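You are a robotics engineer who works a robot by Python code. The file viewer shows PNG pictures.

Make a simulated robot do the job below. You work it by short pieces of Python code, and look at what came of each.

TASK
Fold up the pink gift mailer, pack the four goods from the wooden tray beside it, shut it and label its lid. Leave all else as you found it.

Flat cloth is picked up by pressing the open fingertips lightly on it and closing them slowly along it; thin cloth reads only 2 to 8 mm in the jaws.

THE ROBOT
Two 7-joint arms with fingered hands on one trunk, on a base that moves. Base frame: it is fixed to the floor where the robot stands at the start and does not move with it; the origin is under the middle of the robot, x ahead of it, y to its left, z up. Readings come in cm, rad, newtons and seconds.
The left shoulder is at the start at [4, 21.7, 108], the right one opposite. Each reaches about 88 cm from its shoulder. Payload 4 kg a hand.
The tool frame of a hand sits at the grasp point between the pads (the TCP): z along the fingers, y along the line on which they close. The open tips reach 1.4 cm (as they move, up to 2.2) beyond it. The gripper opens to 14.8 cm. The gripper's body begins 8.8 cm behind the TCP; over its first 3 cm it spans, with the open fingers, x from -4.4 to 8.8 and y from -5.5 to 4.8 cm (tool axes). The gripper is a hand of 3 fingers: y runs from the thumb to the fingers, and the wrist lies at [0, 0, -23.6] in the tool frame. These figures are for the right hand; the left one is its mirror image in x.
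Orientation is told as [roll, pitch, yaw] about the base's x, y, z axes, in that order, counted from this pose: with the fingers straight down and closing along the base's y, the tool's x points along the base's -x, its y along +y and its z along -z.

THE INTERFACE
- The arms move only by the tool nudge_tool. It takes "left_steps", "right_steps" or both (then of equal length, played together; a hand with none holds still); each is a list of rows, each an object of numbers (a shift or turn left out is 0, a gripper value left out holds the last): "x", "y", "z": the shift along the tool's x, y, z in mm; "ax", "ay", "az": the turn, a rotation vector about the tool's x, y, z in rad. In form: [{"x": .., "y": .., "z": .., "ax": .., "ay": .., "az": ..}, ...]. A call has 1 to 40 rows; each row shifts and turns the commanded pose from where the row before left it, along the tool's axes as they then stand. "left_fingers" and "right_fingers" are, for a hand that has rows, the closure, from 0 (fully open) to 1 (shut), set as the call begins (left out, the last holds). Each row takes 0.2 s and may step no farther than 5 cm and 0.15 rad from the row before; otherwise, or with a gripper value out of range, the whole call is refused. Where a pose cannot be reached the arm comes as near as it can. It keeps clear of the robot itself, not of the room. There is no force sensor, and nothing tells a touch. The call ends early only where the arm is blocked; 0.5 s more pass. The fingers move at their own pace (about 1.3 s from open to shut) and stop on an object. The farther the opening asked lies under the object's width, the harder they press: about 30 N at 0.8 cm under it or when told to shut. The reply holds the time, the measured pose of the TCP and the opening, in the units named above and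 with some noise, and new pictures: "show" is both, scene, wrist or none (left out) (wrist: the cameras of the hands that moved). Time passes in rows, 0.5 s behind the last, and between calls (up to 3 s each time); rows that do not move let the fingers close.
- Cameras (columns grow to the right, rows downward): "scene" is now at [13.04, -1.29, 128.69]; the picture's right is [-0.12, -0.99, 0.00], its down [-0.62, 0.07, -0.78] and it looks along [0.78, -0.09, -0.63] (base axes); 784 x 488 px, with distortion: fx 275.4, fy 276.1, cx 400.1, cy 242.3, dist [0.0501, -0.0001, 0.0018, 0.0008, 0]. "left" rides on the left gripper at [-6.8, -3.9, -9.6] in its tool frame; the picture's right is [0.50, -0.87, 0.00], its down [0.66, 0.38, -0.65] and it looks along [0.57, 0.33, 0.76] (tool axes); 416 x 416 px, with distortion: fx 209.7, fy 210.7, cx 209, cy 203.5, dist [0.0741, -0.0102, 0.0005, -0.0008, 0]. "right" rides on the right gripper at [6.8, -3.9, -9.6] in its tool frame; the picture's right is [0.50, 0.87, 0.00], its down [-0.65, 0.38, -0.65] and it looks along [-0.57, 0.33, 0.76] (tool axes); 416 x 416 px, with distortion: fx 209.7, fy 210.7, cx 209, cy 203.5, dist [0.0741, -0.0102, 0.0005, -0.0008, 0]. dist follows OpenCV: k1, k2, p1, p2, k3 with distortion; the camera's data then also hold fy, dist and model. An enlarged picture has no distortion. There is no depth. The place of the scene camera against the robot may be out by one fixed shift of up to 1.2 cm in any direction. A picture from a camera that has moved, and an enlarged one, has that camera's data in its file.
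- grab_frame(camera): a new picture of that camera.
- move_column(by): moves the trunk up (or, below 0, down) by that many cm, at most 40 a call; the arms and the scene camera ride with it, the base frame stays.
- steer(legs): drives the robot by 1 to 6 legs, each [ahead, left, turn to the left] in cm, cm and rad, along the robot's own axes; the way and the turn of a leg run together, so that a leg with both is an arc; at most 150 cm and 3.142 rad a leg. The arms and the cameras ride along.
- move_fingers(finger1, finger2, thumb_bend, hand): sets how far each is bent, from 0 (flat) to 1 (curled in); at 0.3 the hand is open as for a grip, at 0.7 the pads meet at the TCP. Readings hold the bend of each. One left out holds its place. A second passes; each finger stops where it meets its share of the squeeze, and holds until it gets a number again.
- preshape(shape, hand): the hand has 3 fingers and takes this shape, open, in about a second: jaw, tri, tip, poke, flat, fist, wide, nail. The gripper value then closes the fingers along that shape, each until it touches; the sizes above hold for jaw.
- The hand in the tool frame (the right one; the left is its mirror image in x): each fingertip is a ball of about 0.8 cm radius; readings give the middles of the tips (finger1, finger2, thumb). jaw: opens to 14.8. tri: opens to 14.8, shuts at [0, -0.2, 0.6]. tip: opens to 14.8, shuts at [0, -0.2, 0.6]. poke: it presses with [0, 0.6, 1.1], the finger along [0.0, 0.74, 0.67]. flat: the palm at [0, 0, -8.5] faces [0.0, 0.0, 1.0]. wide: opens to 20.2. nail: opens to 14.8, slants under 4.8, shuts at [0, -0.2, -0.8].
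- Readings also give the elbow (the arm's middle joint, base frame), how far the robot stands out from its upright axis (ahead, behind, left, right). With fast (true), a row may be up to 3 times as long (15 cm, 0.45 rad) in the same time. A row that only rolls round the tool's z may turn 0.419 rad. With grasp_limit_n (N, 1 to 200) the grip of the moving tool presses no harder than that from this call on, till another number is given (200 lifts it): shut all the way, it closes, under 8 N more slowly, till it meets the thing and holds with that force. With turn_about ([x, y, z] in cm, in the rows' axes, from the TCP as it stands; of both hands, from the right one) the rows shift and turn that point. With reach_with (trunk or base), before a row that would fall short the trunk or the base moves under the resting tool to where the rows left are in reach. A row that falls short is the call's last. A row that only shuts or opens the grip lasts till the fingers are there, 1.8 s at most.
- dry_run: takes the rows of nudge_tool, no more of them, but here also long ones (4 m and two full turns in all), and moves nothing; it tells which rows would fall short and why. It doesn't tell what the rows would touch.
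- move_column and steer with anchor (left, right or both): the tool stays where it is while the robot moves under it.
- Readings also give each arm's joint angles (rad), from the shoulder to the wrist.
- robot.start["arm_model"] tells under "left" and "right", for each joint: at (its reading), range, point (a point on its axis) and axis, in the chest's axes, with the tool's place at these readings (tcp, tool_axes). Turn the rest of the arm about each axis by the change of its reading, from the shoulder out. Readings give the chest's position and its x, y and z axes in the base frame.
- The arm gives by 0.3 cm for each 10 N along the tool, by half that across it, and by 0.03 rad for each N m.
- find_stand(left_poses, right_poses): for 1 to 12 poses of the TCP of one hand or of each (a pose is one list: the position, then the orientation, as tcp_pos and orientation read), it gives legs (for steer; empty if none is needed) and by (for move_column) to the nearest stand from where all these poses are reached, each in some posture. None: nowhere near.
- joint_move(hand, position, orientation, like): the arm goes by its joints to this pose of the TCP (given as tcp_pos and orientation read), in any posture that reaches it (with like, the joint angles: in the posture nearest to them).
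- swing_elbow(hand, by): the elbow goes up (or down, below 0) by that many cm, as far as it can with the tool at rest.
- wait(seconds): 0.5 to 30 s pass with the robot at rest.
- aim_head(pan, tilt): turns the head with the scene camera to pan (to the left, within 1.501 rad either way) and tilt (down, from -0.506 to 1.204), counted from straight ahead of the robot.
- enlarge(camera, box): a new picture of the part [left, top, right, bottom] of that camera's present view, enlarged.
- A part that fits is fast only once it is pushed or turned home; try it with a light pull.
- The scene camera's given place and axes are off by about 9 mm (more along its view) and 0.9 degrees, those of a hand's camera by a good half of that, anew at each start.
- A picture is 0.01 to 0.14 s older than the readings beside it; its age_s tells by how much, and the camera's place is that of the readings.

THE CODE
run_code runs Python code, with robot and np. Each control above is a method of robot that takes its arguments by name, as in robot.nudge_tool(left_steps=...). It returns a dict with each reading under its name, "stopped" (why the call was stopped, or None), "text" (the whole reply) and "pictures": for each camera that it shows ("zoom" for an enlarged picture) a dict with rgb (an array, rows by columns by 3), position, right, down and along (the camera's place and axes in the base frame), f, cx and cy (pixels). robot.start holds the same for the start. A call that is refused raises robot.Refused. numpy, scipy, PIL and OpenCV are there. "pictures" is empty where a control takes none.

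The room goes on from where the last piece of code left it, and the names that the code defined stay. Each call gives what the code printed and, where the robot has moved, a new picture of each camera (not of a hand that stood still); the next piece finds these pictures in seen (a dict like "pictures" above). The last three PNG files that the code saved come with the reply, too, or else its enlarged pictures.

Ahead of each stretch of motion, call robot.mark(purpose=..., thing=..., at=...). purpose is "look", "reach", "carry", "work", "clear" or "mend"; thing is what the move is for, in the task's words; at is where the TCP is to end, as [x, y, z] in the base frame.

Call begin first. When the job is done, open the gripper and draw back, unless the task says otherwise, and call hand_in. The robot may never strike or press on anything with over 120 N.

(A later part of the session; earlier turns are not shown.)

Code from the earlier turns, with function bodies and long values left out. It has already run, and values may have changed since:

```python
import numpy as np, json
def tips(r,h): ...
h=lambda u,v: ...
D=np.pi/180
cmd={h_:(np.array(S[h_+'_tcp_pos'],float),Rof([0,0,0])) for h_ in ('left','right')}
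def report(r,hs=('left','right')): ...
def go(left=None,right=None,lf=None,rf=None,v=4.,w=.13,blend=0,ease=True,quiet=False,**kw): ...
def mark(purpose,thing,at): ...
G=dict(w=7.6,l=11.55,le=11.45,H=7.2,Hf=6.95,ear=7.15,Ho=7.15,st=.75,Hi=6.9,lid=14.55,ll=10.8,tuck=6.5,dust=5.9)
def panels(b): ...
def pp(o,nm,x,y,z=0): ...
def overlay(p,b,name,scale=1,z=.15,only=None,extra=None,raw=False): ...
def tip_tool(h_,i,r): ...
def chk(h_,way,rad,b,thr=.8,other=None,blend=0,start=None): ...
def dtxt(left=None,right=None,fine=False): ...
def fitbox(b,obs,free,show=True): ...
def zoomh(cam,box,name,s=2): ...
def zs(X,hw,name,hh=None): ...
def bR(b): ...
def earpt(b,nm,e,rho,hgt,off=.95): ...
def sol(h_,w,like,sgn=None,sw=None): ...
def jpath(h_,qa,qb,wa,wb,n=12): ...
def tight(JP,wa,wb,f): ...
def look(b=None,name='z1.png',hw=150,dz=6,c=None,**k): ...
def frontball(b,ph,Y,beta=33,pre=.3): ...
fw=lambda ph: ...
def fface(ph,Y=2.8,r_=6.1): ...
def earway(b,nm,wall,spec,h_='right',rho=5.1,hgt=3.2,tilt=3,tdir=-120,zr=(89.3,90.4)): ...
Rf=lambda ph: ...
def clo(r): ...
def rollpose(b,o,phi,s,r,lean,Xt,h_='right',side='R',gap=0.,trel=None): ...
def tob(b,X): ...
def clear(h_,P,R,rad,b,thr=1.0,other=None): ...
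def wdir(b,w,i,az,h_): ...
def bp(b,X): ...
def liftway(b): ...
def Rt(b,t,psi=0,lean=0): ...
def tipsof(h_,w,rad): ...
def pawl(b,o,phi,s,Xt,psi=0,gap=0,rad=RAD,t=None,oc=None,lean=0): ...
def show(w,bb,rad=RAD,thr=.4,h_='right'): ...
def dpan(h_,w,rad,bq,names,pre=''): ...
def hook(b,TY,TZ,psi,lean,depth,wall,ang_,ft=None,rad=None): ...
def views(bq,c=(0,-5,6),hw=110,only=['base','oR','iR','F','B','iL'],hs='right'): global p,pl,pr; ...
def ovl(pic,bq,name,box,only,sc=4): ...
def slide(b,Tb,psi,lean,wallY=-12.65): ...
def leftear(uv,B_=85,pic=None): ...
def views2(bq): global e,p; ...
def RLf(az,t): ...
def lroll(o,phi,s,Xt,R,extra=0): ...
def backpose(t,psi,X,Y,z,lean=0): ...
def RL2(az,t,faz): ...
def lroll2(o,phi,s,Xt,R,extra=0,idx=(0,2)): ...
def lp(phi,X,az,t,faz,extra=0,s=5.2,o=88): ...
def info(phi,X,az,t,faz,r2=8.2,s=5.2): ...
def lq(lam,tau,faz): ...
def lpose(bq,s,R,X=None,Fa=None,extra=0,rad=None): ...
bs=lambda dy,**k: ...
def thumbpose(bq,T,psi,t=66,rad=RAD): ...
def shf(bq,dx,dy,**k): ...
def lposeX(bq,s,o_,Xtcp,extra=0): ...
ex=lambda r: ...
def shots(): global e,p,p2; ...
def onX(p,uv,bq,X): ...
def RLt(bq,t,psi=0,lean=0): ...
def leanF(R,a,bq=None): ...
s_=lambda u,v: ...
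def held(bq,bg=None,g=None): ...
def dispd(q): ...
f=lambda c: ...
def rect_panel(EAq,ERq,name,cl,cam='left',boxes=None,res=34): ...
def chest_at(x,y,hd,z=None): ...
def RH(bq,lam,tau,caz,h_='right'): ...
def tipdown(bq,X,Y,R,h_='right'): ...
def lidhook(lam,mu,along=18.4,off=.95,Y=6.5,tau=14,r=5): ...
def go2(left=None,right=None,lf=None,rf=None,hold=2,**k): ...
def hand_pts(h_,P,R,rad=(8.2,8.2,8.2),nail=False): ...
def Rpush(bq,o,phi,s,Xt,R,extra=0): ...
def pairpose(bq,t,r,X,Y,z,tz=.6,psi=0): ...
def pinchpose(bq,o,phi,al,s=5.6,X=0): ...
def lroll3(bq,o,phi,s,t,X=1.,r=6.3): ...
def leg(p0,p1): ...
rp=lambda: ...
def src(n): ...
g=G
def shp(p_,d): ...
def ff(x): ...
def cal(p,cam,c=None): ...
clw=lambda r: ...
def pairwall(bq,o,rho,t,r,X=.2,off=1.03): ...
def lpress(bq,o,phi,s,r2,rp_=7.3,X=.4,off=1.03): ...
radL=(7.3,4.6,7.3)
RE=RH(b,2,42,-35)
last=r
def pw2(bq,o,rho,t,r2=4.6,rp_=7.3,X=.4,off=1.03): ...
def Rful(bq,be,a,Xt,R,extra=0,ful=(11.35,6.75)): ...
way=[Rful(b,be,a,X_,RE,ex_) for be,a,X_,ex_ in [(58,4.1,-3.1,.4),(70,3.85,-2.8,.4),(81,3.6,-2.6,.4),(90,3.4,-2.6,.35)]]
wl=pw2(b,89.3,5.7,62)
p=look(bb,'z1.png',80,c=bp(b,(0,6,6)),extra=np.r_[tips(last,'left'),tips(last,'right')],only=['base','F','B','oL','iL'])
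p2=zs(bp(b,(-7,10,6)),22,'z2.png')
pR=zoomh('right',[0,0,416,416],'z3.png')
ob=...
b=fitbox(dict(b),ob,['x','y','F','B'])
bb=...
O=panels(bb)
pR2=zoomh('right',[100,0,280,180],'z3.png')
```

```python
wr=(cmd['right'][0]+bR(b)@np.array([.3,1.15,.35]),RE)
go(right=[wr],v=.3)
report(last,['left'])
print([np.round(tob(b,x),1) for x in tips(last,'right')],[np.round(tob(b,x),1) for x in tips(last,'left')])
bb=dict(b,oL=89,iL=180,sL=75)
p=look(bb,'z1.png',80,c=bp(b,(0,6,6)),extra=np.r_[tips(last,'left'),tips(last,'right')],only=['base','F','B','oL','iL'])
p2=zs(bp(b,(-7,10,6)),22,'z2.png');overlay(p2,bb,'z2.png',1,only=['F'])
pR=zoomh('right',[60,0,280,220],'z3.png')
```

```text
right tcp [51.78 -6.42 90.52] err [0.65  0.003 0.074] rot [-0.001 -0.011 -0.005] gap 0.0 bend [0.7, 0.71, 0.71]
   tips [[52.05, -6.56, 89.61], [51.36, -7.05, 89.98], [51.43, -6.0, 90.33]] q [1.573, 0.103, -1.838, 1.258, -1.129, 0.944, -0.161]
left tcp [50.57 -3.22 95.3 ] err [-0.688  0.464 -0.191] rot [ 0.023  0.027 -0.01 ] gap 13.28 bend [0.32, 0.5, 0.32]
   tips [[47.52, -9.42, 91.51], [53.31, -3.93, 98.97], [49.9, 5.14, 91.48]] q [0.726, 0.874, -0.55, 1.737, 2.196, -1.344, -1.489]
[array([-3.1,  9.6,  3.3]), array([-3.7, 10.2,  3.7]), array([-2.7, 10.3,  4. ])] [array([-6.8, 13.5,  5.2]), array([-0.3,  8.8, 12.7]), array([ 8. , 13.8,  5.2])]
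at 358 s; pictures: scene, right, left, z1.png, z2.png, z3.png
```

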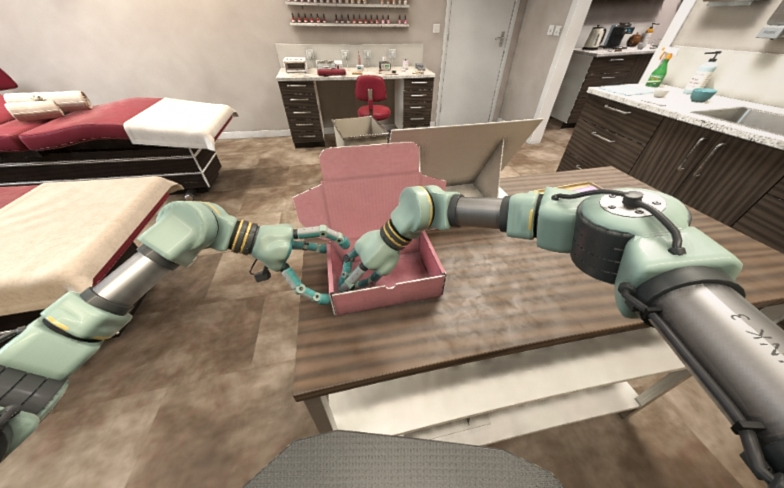

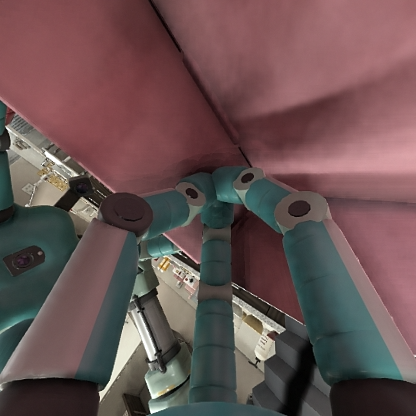

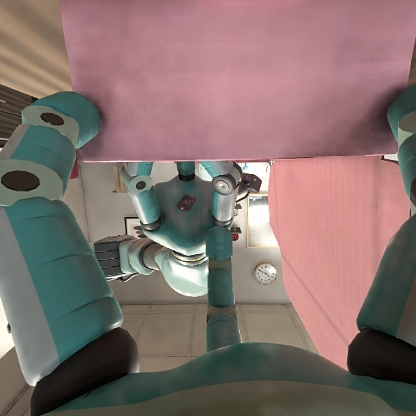

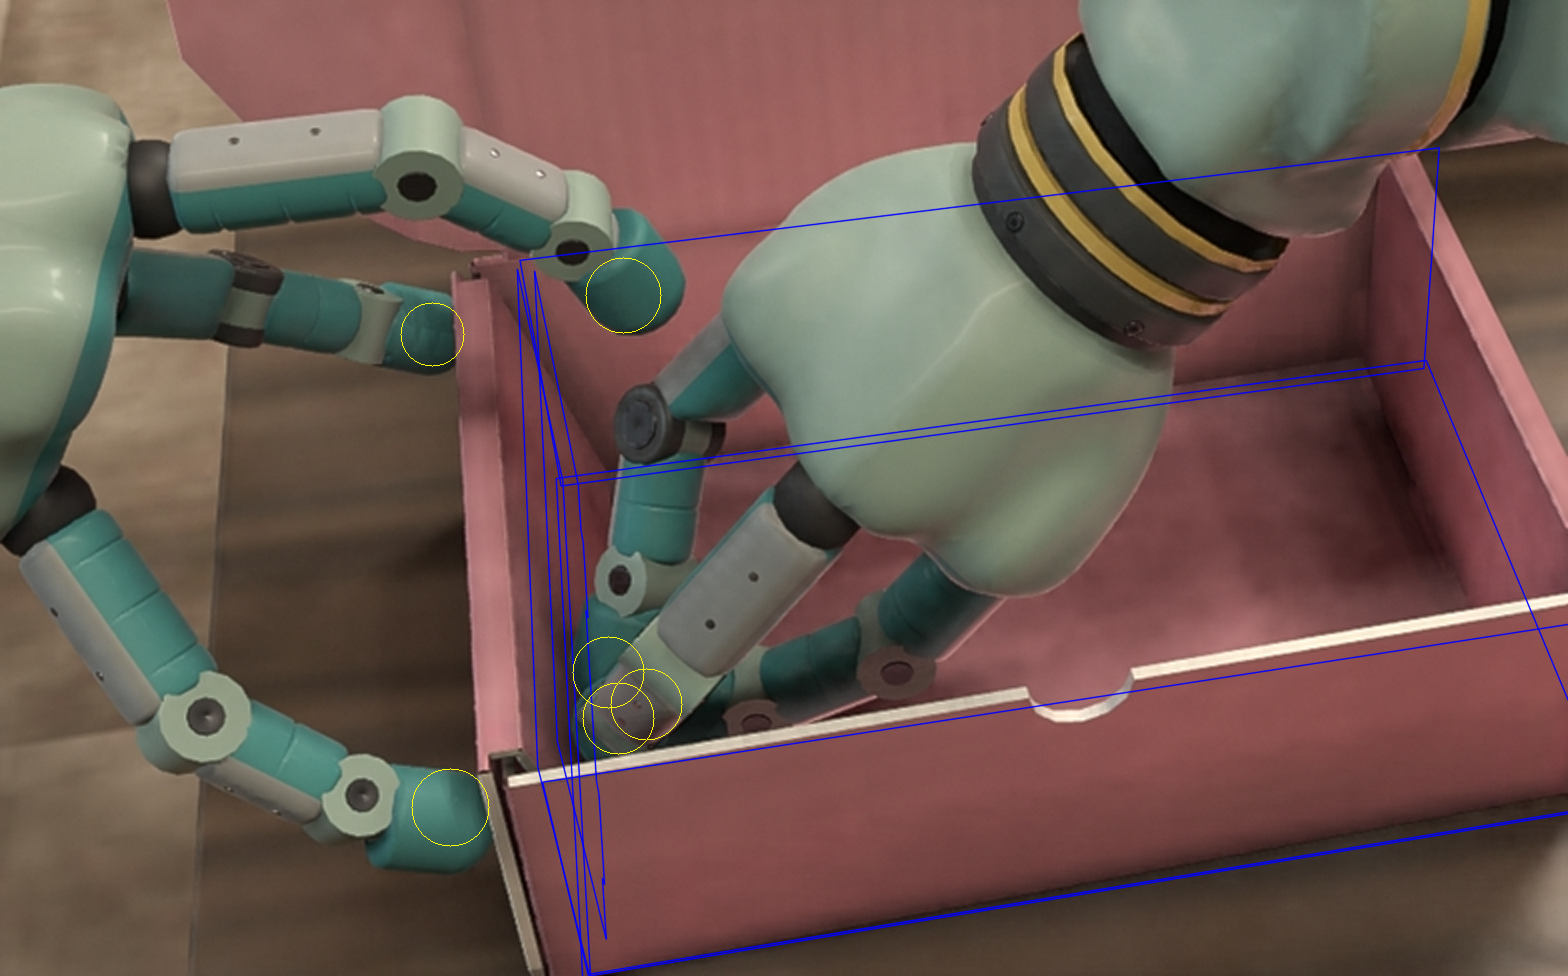

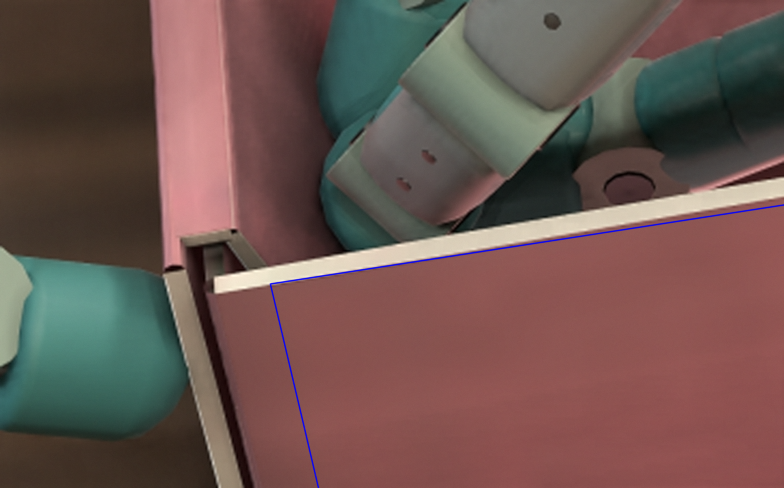

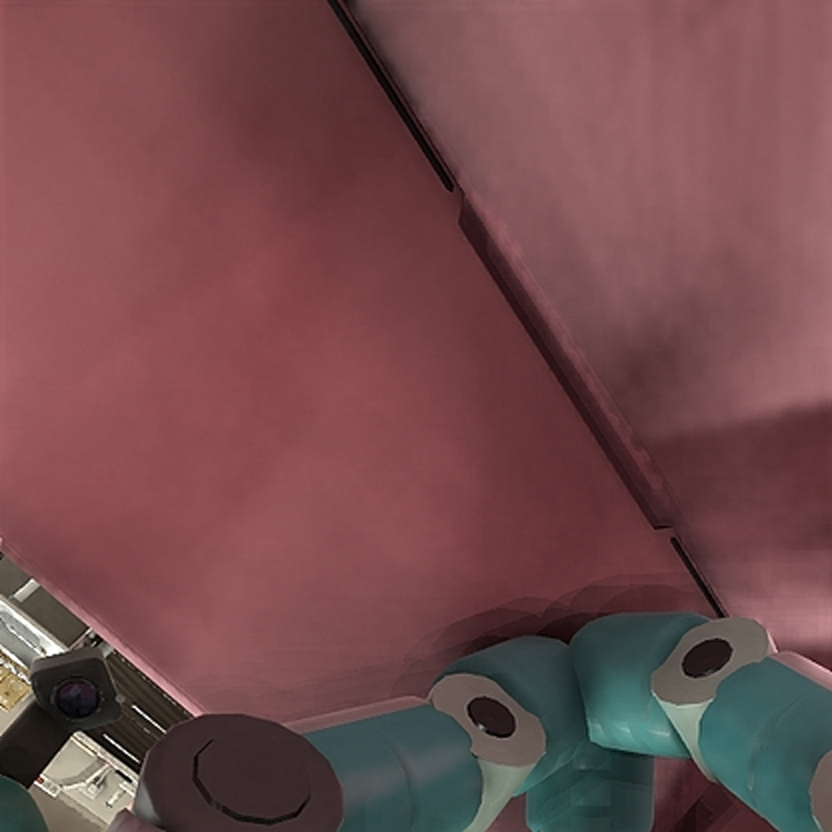

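```python
wr=(cmd['right'][0]+bR(b)@np.array([0,-1.5,-.35]),RE)
mark('mend','pink gift mailer',wr[0])
go(right=[wr],v=.5)
report(last,['left'])
print([np.round(tob(b,x),1) for x in tips(last,'right')],[np.round(tob(b,x),1) for x in tips(last,'left')])
bb=dict(b,oL=88,iL=163,sL=98)
p=look(bb,'z1.png',80,c=bp(b,(0,6,6)),extra=np.r_[tips(last,'left'),tips(last,'right')],only=['base','F','B','oL','iL'])
p2=zs(bp(b,(-7,10,6)),22,'z2.png');overlay(p2,bb,'z2.png',1,only=['F'])
pR=zoomh('right',[60,0,280,220],'z3.png')
```

```text
right tcp [52.93 -6.66 90.24] err [0.325 0.036 0.144] rot [ 0.004 -0.002 -0.004] gap 0.0 bend [0.7, 0.71, 0.71]
   tips [[53.13, -6.64, 89.36], [52.51, -7.29, 89.7], [52.58, -6.23, 90.06]] q [1.588, 0.126, -1.862, 1.271, -1.079, 0.934, -0.201]
left tcp [51.   -3.5  95.45] err [-0.258  0.184 -0.041] rot [ 0.017  0.016 -0.011] gap 11.81 bend [0.33, 0.5, 0.41]
   tips [[48.61, -9.89, 92.04], [53.7, -4.19, 99.15], [50.58, 3.32, 92.15]] q [0.726, 0.869, -0.548, 1.744, 2.196, -1.333, -1.485]
[array([-3. ,  8.5,  3.1]), array([-3.8,  9. ,  3.4]), array([-2.7,  9.1,  3.8])] [array([-7. , 12.3,  5.7]), array([-0.5,  8.4, 12.8]), array([ 6.3, 12.8,  5.8])]
at 359 s; pictures: scene, right, left, z1.png, z2.png, z3.png
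```

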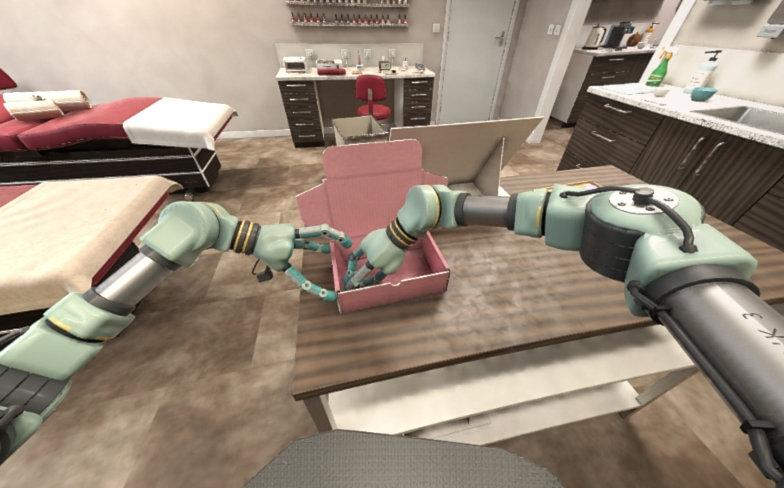

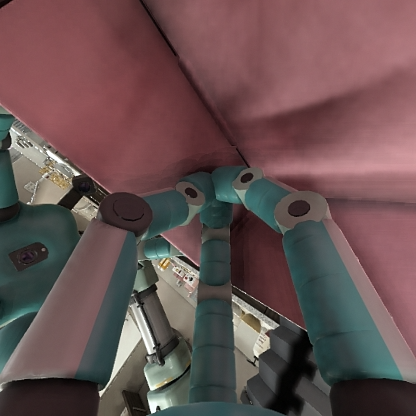

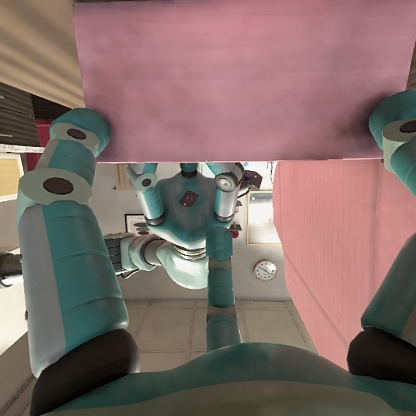

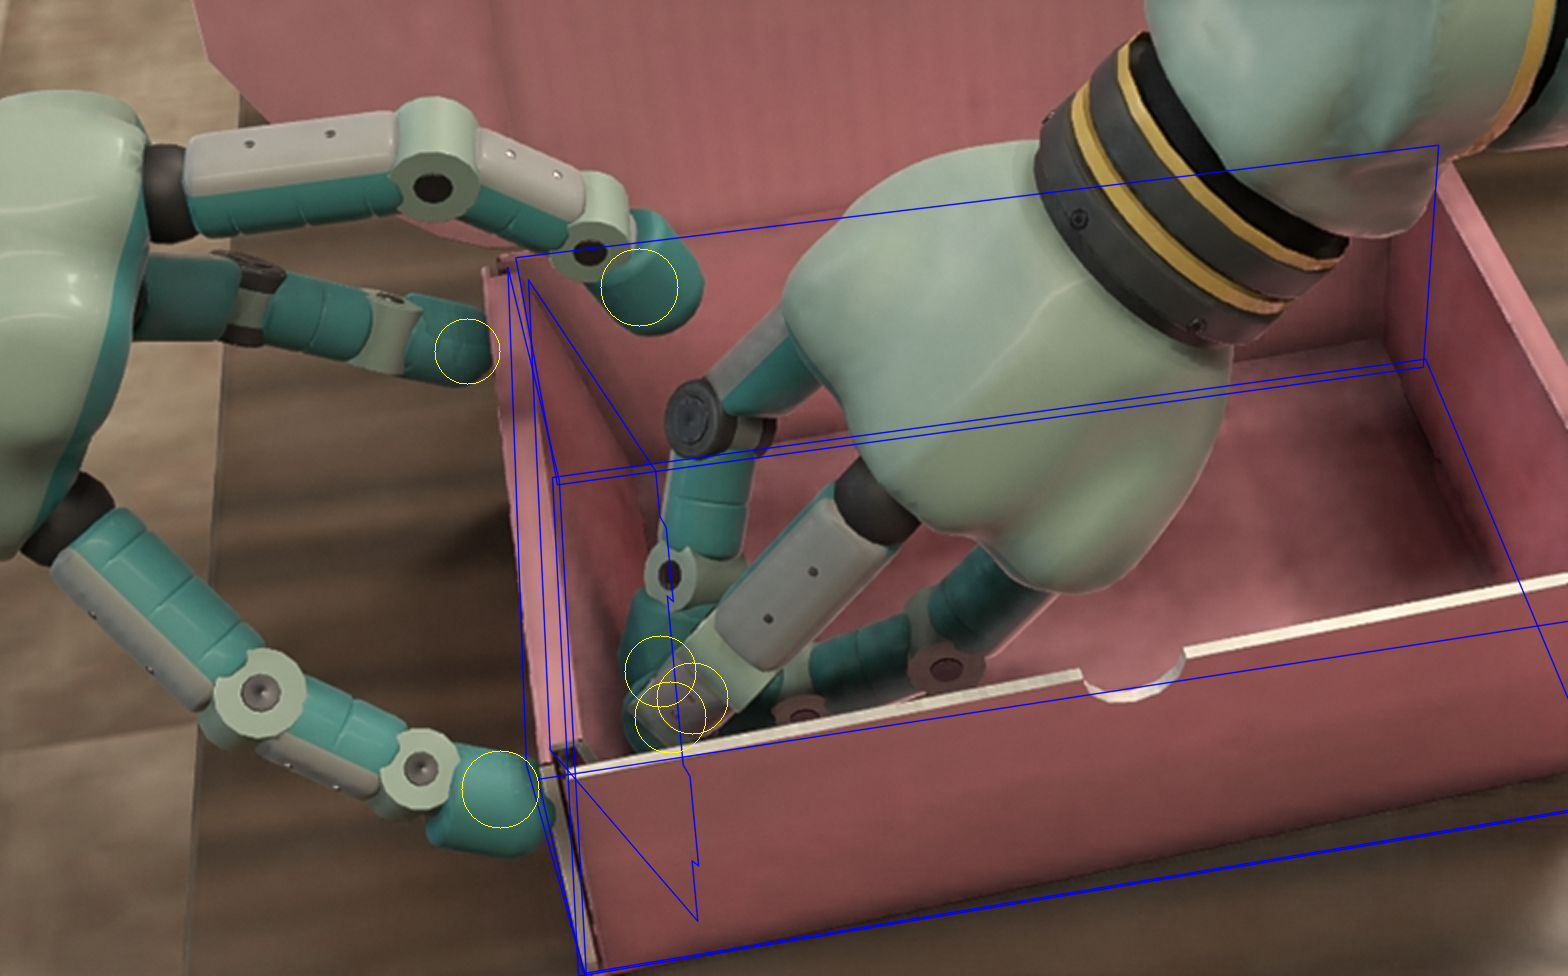

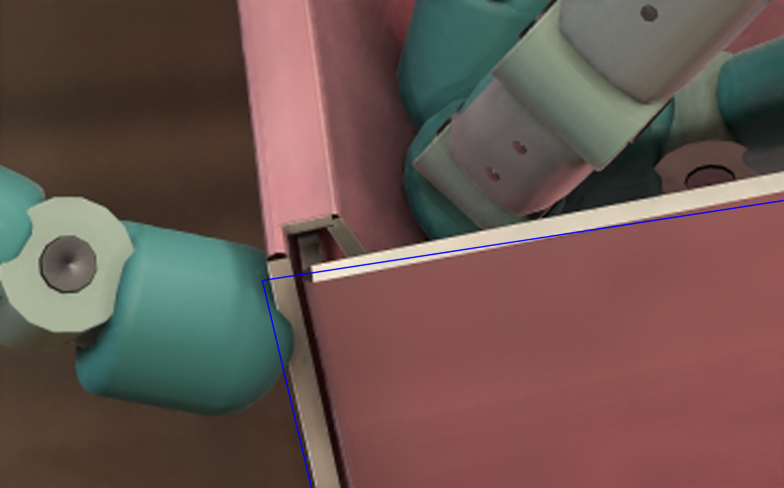

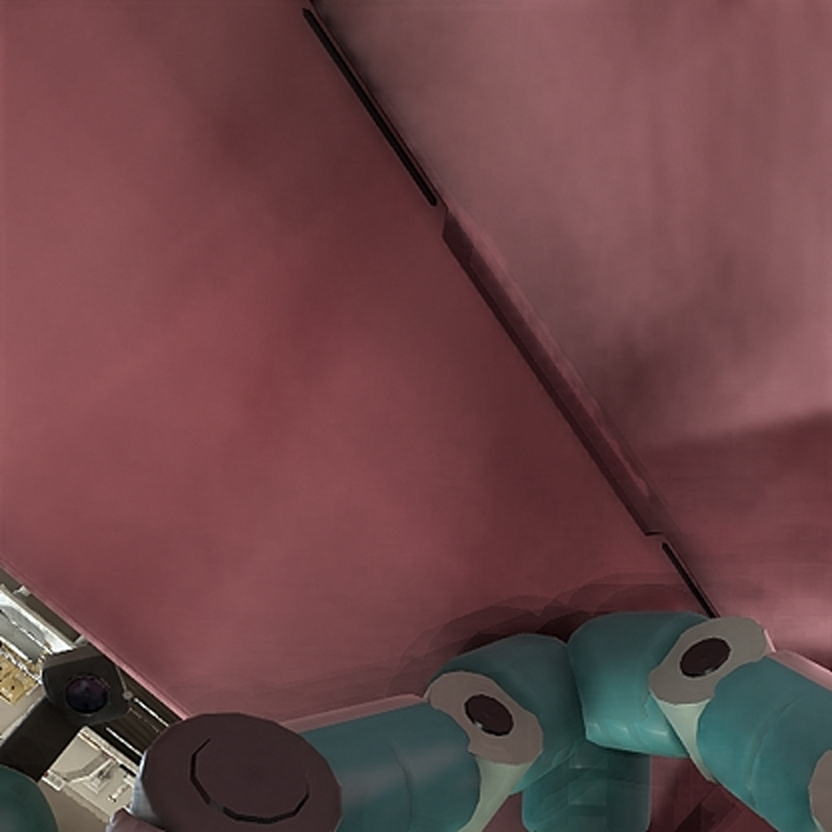

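```python
r=robot.move_fingers(finger1=.45,finger2=.5,thumb_bend=.45,hand='left');last=r
report(last)
print([np.round(tob(b,x),1) for x in tips(last,'right')],[np.round(tob(b,x),1) for x in tips(last,'left')])
p=look(bb,'z1.png',110,c=bp(b,(0,3,6)),extra=np.r_[tips(last,'left'),tips(last,'right')],only=['base','F','B','oL','iL'])
```

```text
left tcp [51.02 -3.38 95.4 ] err [-0.238  0.304 -0.091] rot [ 0.011  0.011 -0.006] gap 11.41 bend [0.32, 0.5, 0.38]
   tips [[48.37, -9.65, 91.67], [53.7, -4.04, 99.12], [50.97, 2.9, 92.15]] q [0.728, 0.867, -0.548, 1.742, 2.199, -1.332, -1.48]
right tcp [52.89 -6.64 90.23] err [0.285 0.056 0.134] rot [ 0.002 -0.002 -0.002] gap 0.0 bend [0.7, 0.71, 0.71]
   tips [[53.17, -6.68, 89.4], [52.33, -7.14, 89.76], [52.54, -6.22, 90.04]] q [1.588, 0.124, -1.862, 1.269, -1.079, 0.935, -0.201]
[array([-3. ,  8.4,  3.1]), array([-3.7,  9.2,  3.5]), array([-2.7,  9.1,  3.7])] [array([-6.8, 12.6,  5.4]), array([-0.4,  8.4, 12.8]), array([ 6. , 12.3,  5.8])]
at 360 s; pictures: scene, left, z1.png
```

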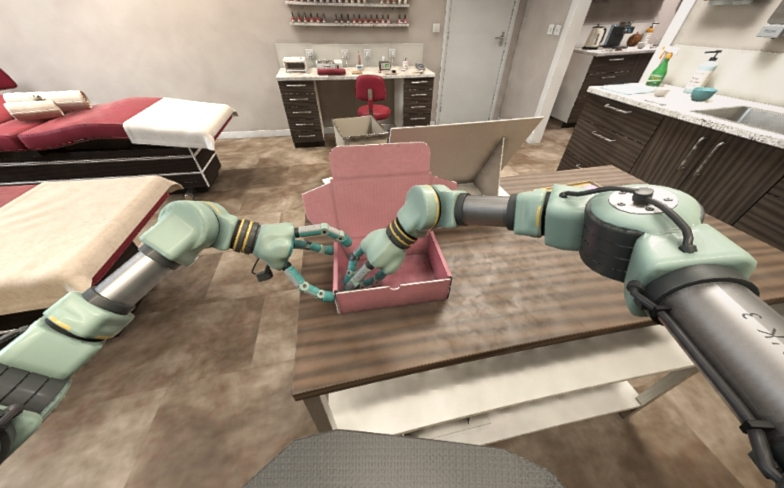

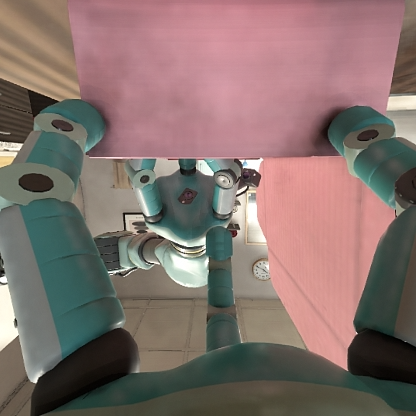

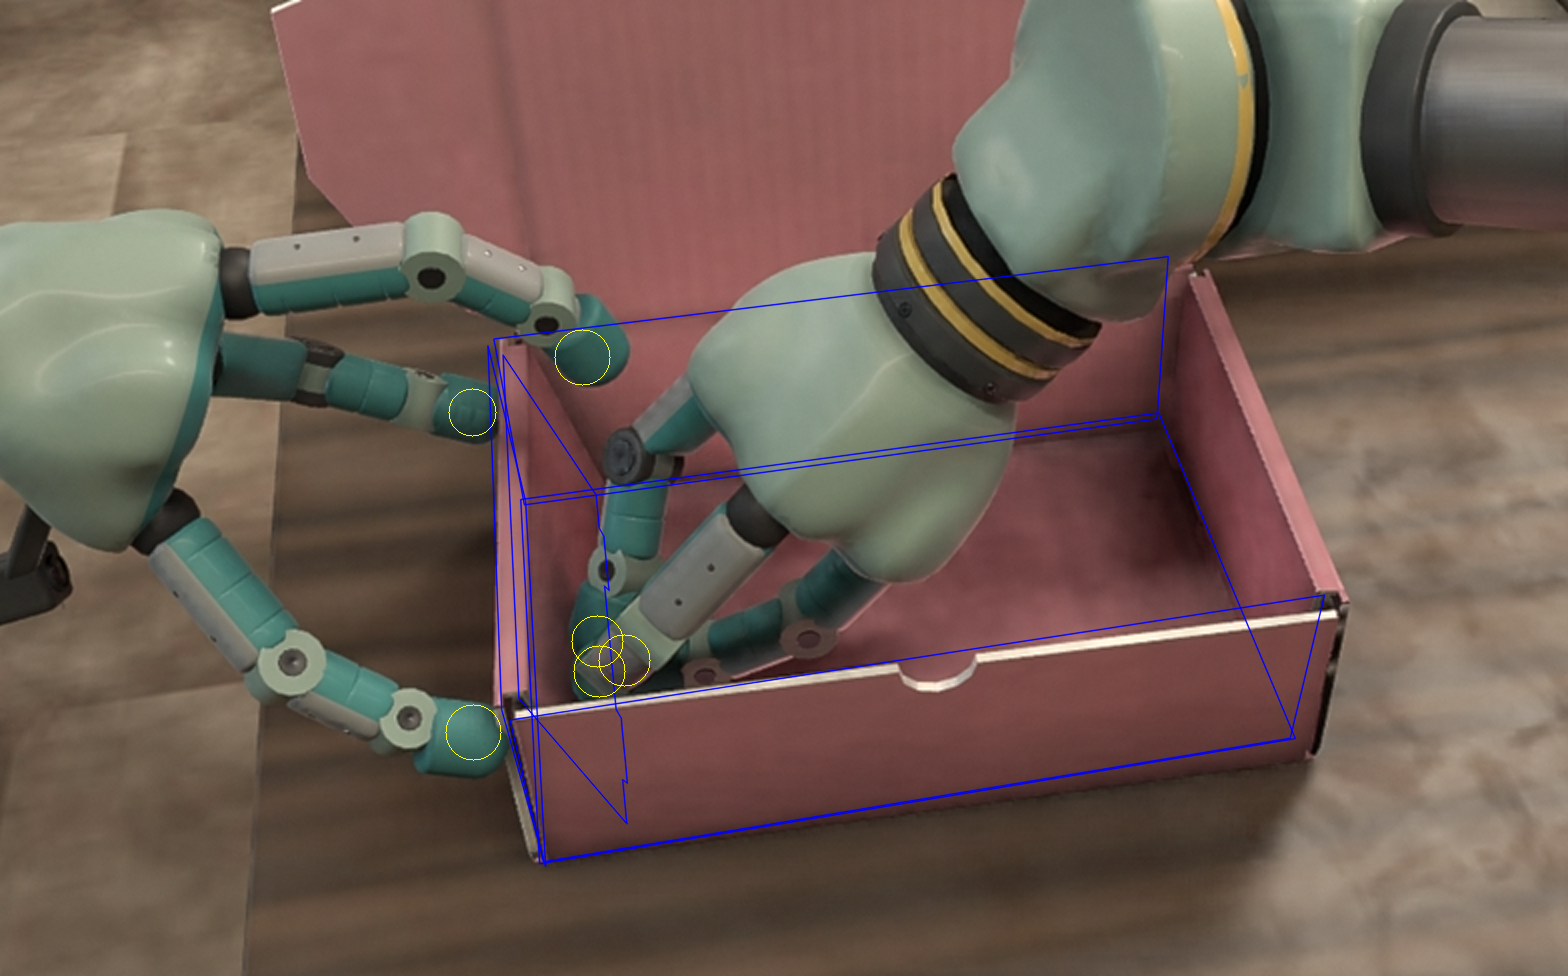

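```python
G['le']=11.4
ob=[(p,'F',g['Hf'],-g['le'],h(515,714),0),(p,'F',g['Hf'],g['le'],h(1337,614),0),(p,'F',g['Hf'],0,h(938,661),0),(p,'B',g['H'],-g['le'],h(1193,268),0),(p,'base',-7.68,11.55,h(543,860),0),(p,'base',-7.68,-11.55,h(1310,757),0)]
b=fitbox(dict(b),ob,['x','y','yaw','F','B']);BOX=b
print([np.round(tob(b,x),1) for x in tips(last,'right')],[np.round(tob(b,x),1) for x in tips(last,'left')])
def Lshut(bq,X,Y,z,t=58):
    R=RLt(bq,t);tp=np.array([tob(bq,bp(bq,(0,0,0))+R@tip_tool('left',i,.6)) for i in range(3)]);c=tp.mean(0)
    return (bp(bq,(X-c[0],Y-tp[:,1].min(),z-c[2])),R)
La=(cmd['left'][0]+bR(b)@np.array([-.3,3.3,0]),cmd['left'][1]);Lb=Lshut(b,-1.8,14.6,6.0);Lc=Lshut(b,-1.8,14.0,3.3);Ld=Lshut(b,-1.8,13.0,3.3)
print([np.round(tob(b,w[0]),1) for w in (cmd['left'],La,Lb,Lc,Ld)],clear('left',*Ld,(1,1,1),bb,2),dtxt(left=[La,Lb,Lc,Ld],fine=True))
print(chk('left',[La,Lb,Lc],(3,3,3),dict(b,oL=89,iL=164,sL=98),1.0,blend=1,start=La))
```

```text
{'x': 62.42, 'y': -5.56, 'yaw': 77.28, 'F': 86.66, 'B': 88.37} res [ 0.9  0.1 -0.7 -0.4 -0.1  0.6  0.5 -0.2  1.2 -0.  -1.8  0.7]
[array([-3.1,  8.8,  3.1]), array([-3.8,  9.5,  3.5]), array([-2.8,  9.5,  3.7])] [array([-7.1, 12.8,  5.4]), array([-0.4,  8.8, 12.8]), array([ 5.7, 13. ,  5.8])]
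[array([-0.6, 11.3,  9.2]), array([-0.9, 14.6,  9.2]), array([-1.8, 15.4,  6.3]), array([-1.8, 14.8,  3.6]), array([-1.8, 13.8,  3.6])] {'eFL': ('f1t', -0.29), 'eBL': ('f2t', 0.99), 'oL': ('f1t', -0.25), 'sL': ('f1m', 0.98), 'iL': ('f1t', 1.27)} every row is in reach
{'oL': ('f1t', 0.13, 5, [47.6, -4.1, 89.9]), 'sL': ('f1t', 0.37, 4, [47.4, -4.0, 90.9]), 'eFL': ('f1t', 0.05, 5, [47.6, -4.1, 89.9])}
at 360 s; pictures: scene
```

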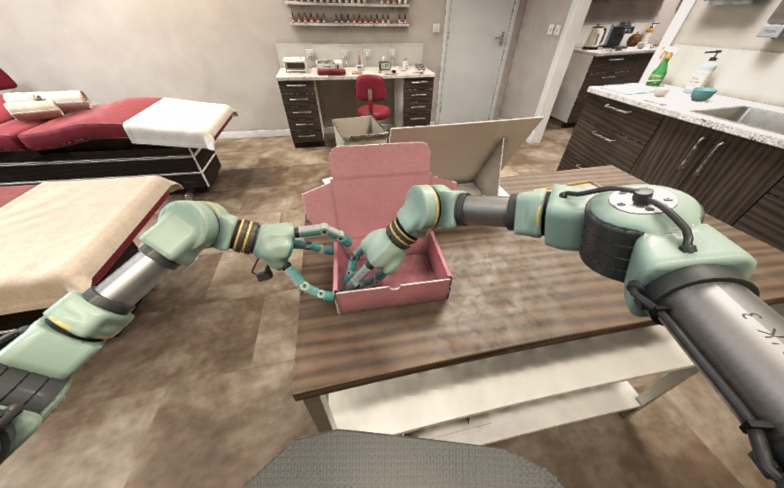

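```python
Ld=Lshut(b,-2.2,13.2,3.3);Lb=Lshut(b,-2.0,15.2,6.0);Lc=Lshut(b,-2.2,14.8,3.3)
mark('mend','pink gift mailer',Ld[0])
go(left=[La,Lb,Lc,Ld],lf=1.0,v=1.4,blend=1)
report(last,['right'])
print([np.round(tob(b,x),1) for x in tips(last,'right')],[np.round(tob(b,x),1) for x in tips(last,'left')])
p=look(bb,'z1.png',110,c=bp(b,(0,3,6)),extra=np.r_[tips(last,'left'),tips(last,'right')],only=['base','F'])
overlay(p,b,'z1.png',2,extra=np.r_[tips(last,'left'),tips(last,'right')],only=['base','F','B'])
p2=zs(bp(b,(-7,10,6)),22,'z2.png');overlay(p2,b,'z2.png',1,only=['F'])
pR=zoomh('right',[60,0,280,220],'z3.png')
```

```text
left tcp [48.14 -4.66 89.97] err [-0.112 -0.04   0.053] rot [-0.003  0.001  0.001] gap 7.59 bend [0.36, 0.57, 0.52]
   tips [[45.6, -10.52, 86.98], [50.19, -5.16, 92.35], [48.39, -1.06, 87.93]] q [0.611, 0.899, -0.534, 1.728, 2.206, -1.349, -1.59]
right tcp [52.38 -6.77 90.15] err [-0.225 -0.074  0.054] rot [ 0.002 -0.    -0.001] gap 0.0 bend [0.7, 0.71, 0.7]
   tips [[52.62, -6.74, 89.33], [51.84, -7.24, 89.68], [51.95, -6.31, 89.89]] q [1.585, 0.119, -1.862, 1.267, -1.079, 0.932, -0.199]
[array([-3.3,  9.3,  3. ]), array([-4. , 10. ,  3.4]), array([-3. , 10. ,  3.6])] [array([-8.5, 15.3,  0.7]), array([-2.3, 12. ,  6. ]), array([ 1.3, 14.7,  1.6])]
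at 363 s; pictures: scene, right, left, z1.png, z2.png, z3.png
```

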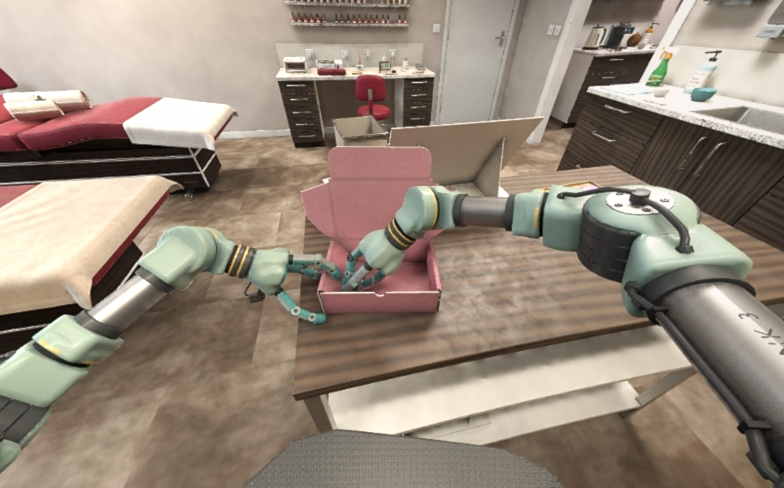

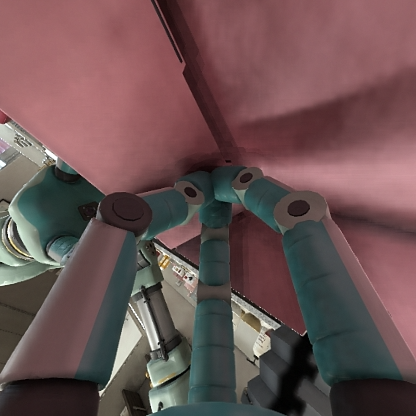

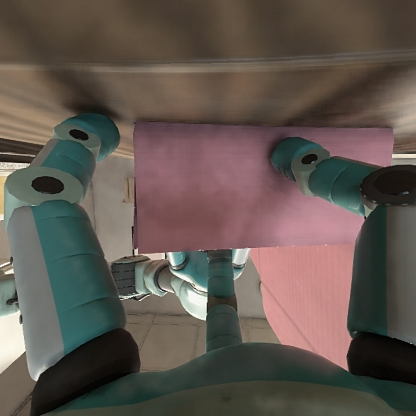

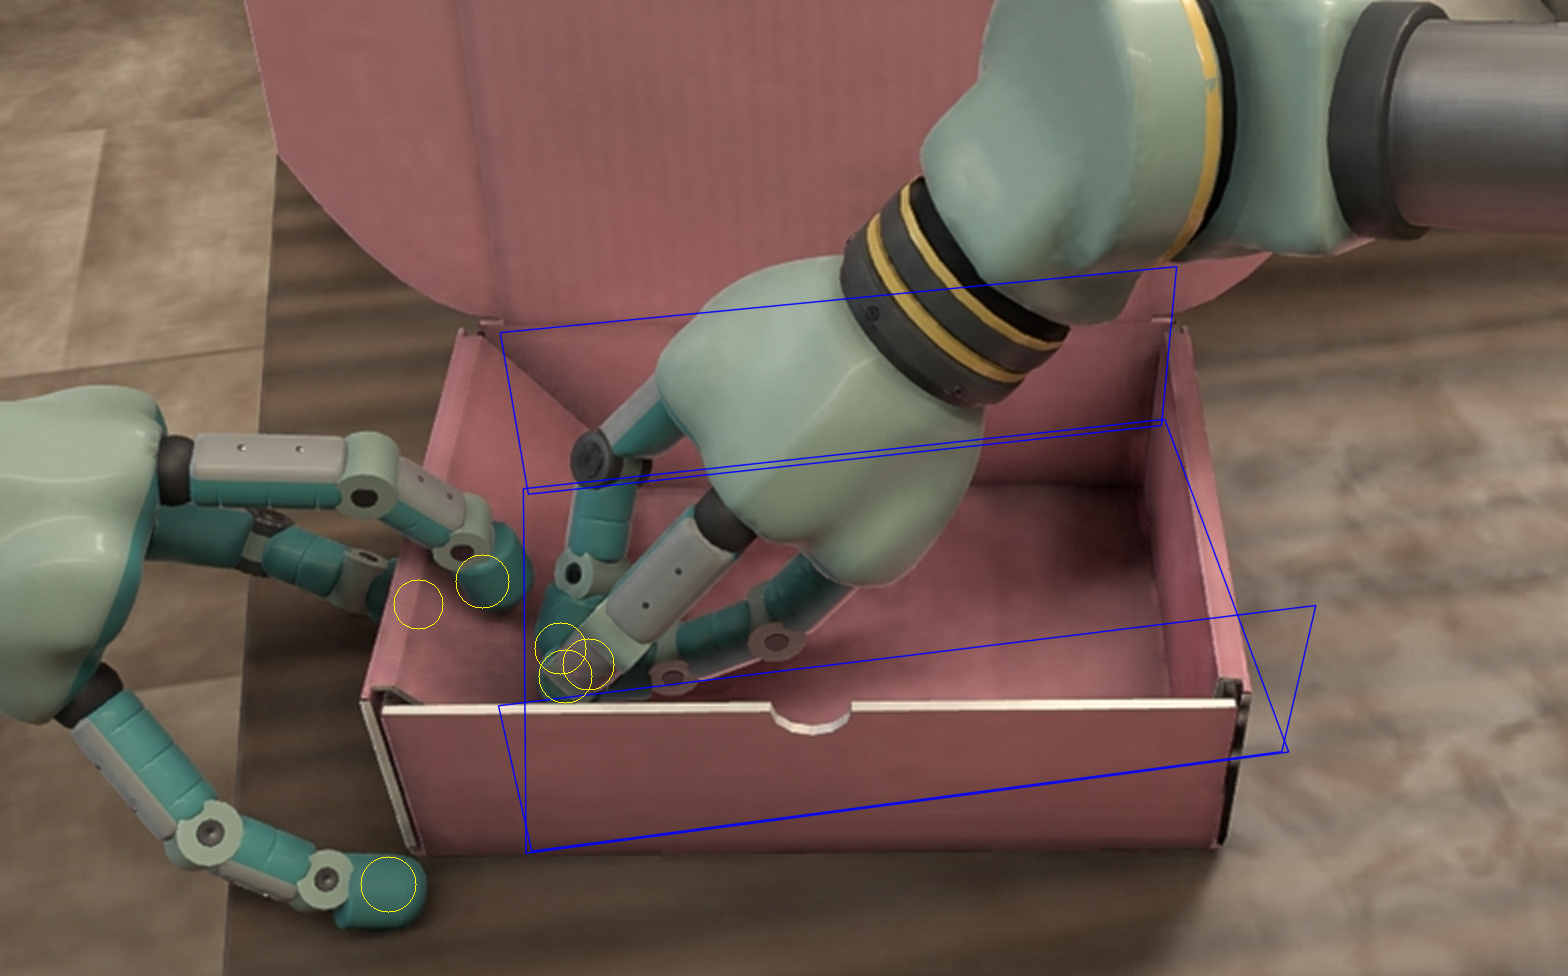

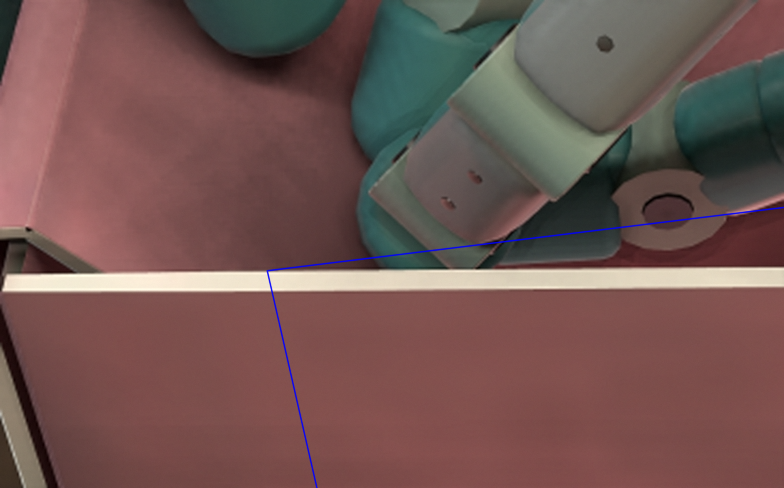

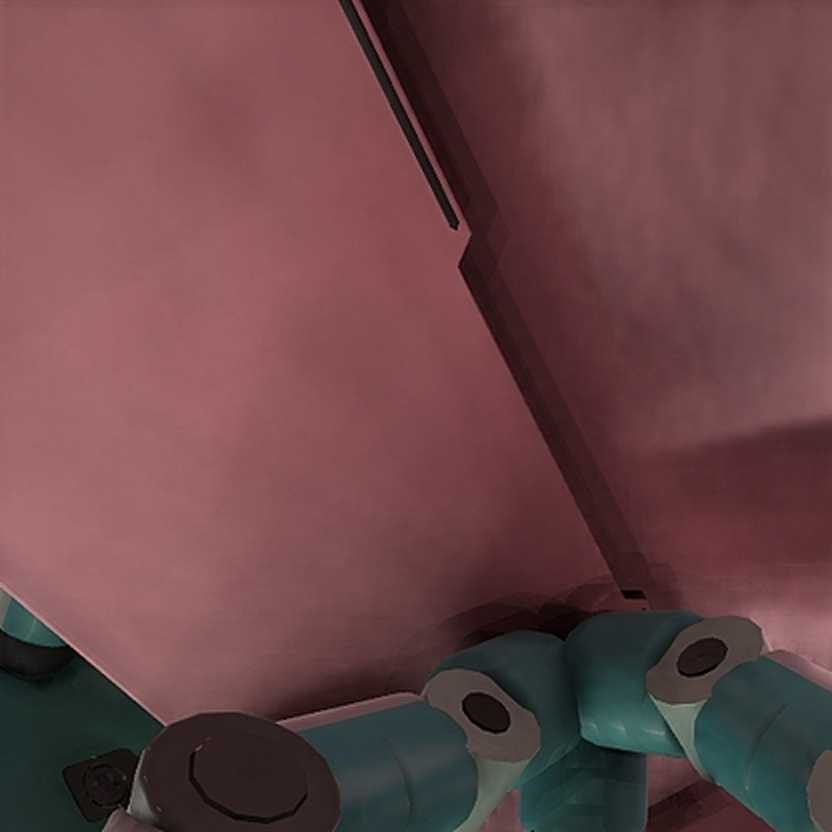

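```python
ob=[(p,'F',g['Hf'],-g['le'],h(384,709),0),(p,'F',g['Hf'],g['le'],h(1234,704),0),(p,'F',g['Hf'],0,h(810,707),0),(p,'B',g['H'],-g['le'],h(1172,321),0),(p,'B',g['H'],g['le'],h(479,323),0),(p,'base',-7.68,11.55,h(420,853),0),(p,'base',-7.68,-11.55,h(1218,847),0)]
b=fitbox(dict(b),ob,['x','y','yaw','F','B']);BOX=b
bb=fitbox(dict(b,oL=85,iL=140,sL=90),[(pR,'iL',g['Hi'],-2.65,h(459,265),-.15),(pR,'iL',g['Hi'],2.65,h(627,598),-.15),(p,'oL',g['Ho'],7.7,h(365,700),0),(p,'sL',g['st'],7.3,h(393,686),-.15)],['oL','iL','sL'])
print([np.round(tob(b,x),1) for x in tips(last,'right')],[np.round(tob(b,x),1) for x in tips(last,'left')])
M=panels(bb)['iL'][0];print([np.round(M[:3,:3].T@(x-M[:3,3]),2) for x in np.r_[tips(last,'right'),tips(last,'left')]])
overlay(p,bb,'z1.png',2,extra=np.r_[tips(last,'left'),tips(last,'right')],only=['base','F','B','oL','iL','lid','dL','dR'])
print(clear('right',*cmd['right'],(1,1,1),bb,2.5),clear('left',*cmd['left'],(7.2,3,4),bb,2))
p3=zs(bp(b,(-8,12,4)),30,'z3.png')
```

```text
{'x': 60.26, 'y': -6.39, 'yaw': 68.7, 'F': 86.45, 'B': 87.75} res [-0.2  0.5 -0.1 -0.3  0.3 -0.2  0.2  0.   0.9  0.2  1.9  0.8 -2.9  0. ]
{'oL': 86.12, 'iL': 147.05, 'sL': 91.47} res [-1.6 -4.6  1.   2.5 -1.2 -1.6 -0.4 -2.7]
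[array([-3.1,  7. ,  3. ]), array([-3.8,  7.5,  3.4]), array([-2.9,  7.8,  3.6])] [array([-9.2, 12.2,  0.7]), array([-2.5,  9.8,  6. ]), array([ 0.7, 13. ,  1.6])]
[array([ 5.88,  3.1 , -0.95]), array([ 5.28,  3.84, -0.73]), array([ 4.97,  2.94, -0.67]), array([4.66, 9.17, 4.59]), array([ 1.77,  2.51, -0.49]), array([ 3.4 , -0.66,  4.69])]
{'base': ('f0t', 1.73), 'F': ('f1p', 0.77), 'B': ('cam', 1.23), 'iL': ('f2t', -0.34), 'lid': ('cam', 0.21), 'table': ('f0t', 2.08)} {'base': ('f0t', 0.65), 'F': ('f0t', 0.69), 'eFL': ('f1m', 0.06), 'eBL': ('f2t', 0.17), 'oL': ('f1m', -0.04), 'sL': ('f1m', -0.69), 'iL': ('f1m', -0.69), 'table': ('f0t', -0.35)}
at 363 s; pictures: z1.png, z3.png
```

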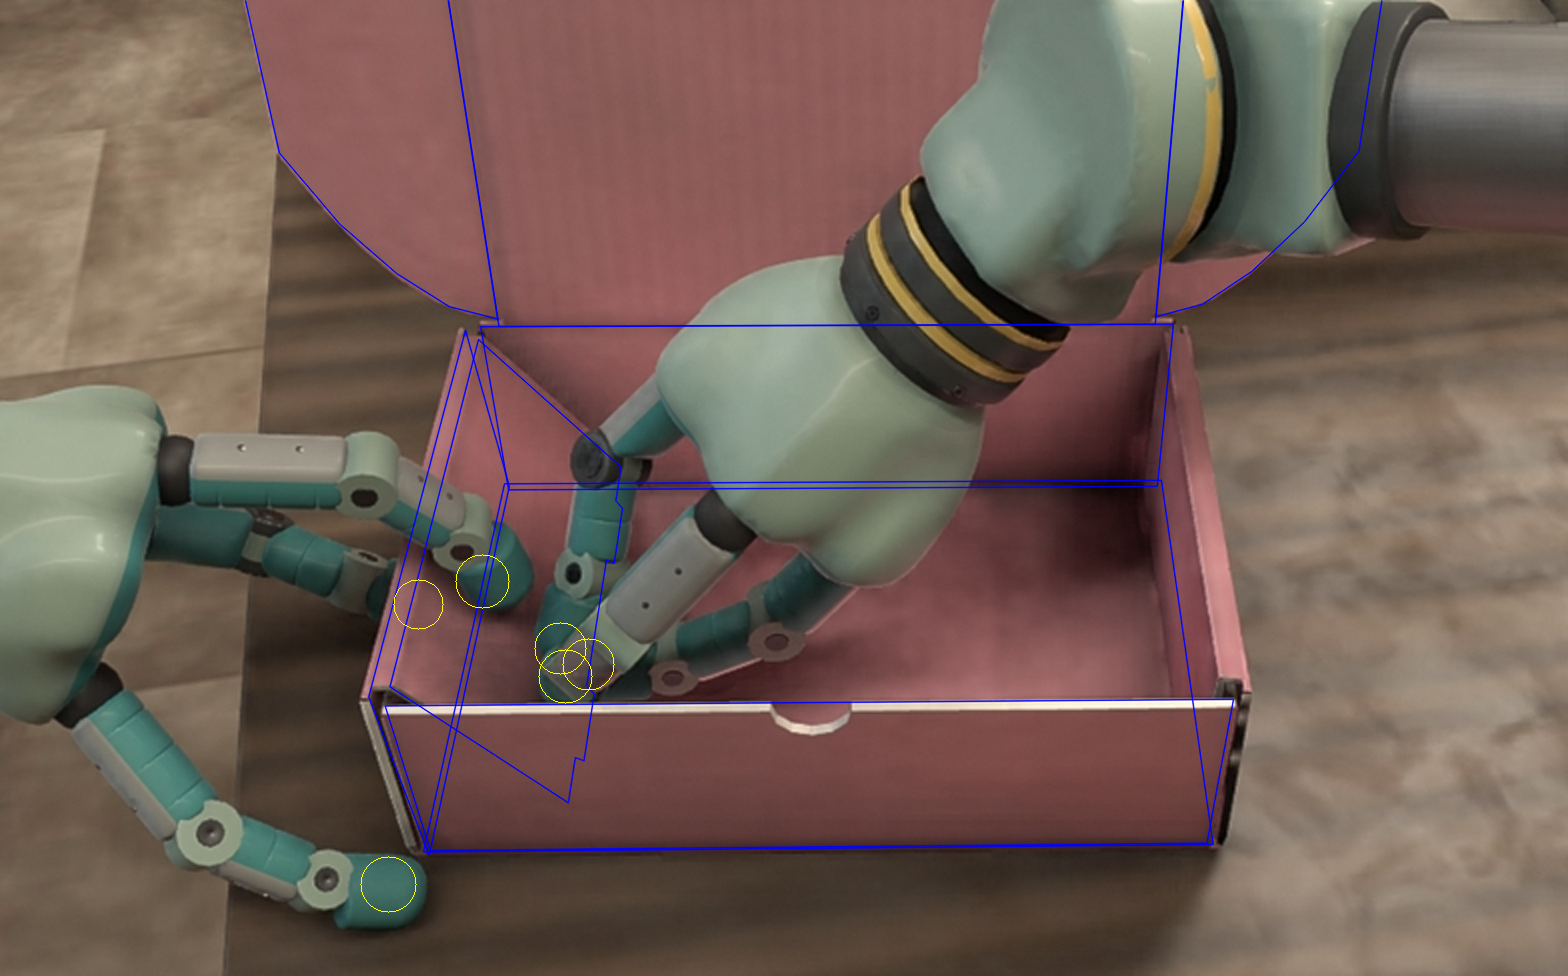

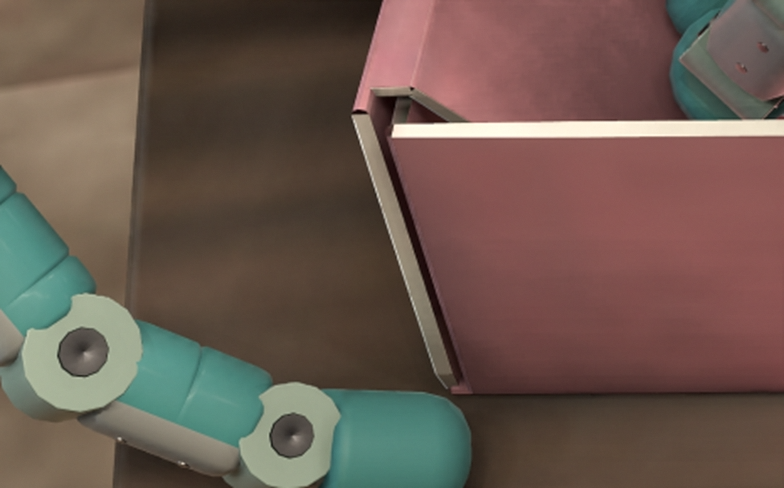

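```python
RE=RH(b,2,42,-35)
Rw=Rful(b,32,4.0,-3.1,RE,.15)
print(np.round(tob(b,cmd['right'][0]),1),np.round(tob(b,Rw[0]),1),clear('right',*Rw,(1,1,1),dict(b,oL=84,iL=128,sL=85),3),dtxt(right=[Rw]))
wl=(cmd['left'][0]+bR(b)@np.array([0,.1,2.2]),cmd['left'][1])
mark('mend','pink gift mailer',Rw[0])
r=robot.move_fingers(finger1=.36,finger2=.40,thumb_bend=.52,hand='left');last=r;print(r['left_bend'])
go(left=[wl],right=[Rw],v=.8,w=.06)
print([np.round(tob(b,x),1) for x in tips(last,'right')],[np.round(tob(b,x),1) for x in tips(last,'left')])
p=look(b,'z1.png',110,c=bp(b,(0,3,6)),extra=np.r_[tips(last,'left'),tips(last,'right')],only=['base','F','B'])
```

```text
[-3.1  7.   3.8] [-3.1  7.   6. ] {'F': ('f1m', 2.0), 'eFL': ('f1t', 2.84), 'iL': ('f0t', -0.39), 'lid': ('cam', 2.5)} every row is in reach
[0.36, 0.4, 0.55]
left tcp [48.28 -4.78 92.17] err [ 0.121 -0.196  0.053] rot [ 0.004 -0.002  0.003] gap 8.25 bend [0.36, 0.4, 0.52]
   tips [[45.62, -10.49, 88.83], [52.11, -5.65, 97.27], [48.36, -1.32, 90.23]] q [0.648, 0.915, -0.536, 1.758, 2.218, -1.356, -1.545]
right tcp [52.57 -6.74 92.13] err [-0.039  0.016 -0.141] rot [-0.004 -0.001 -0.004] gap 0.0 bend [0.7, 0.71, 0.7]
   tips [[52.85, -6.69, 91.26], [52.0, -7.05, 91.69], [52.23, -6.27, 91.85]] q [1.682, 0.159, -1.936, 1.447, -1.122, 0.702, 0.202]
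[array([-3. ,  6.8,  5. ]), array([-3.6,  7.5,  5.4]), array([-2.8,  7.5,  5.6])] [array([-9.1, 12.2,  2.5]), array([-2.3,  7.9, 11. ]), array([ 0.4, 12.9,  3.9])]
at 366 s; pictures: scene, right, left, z1.png
```

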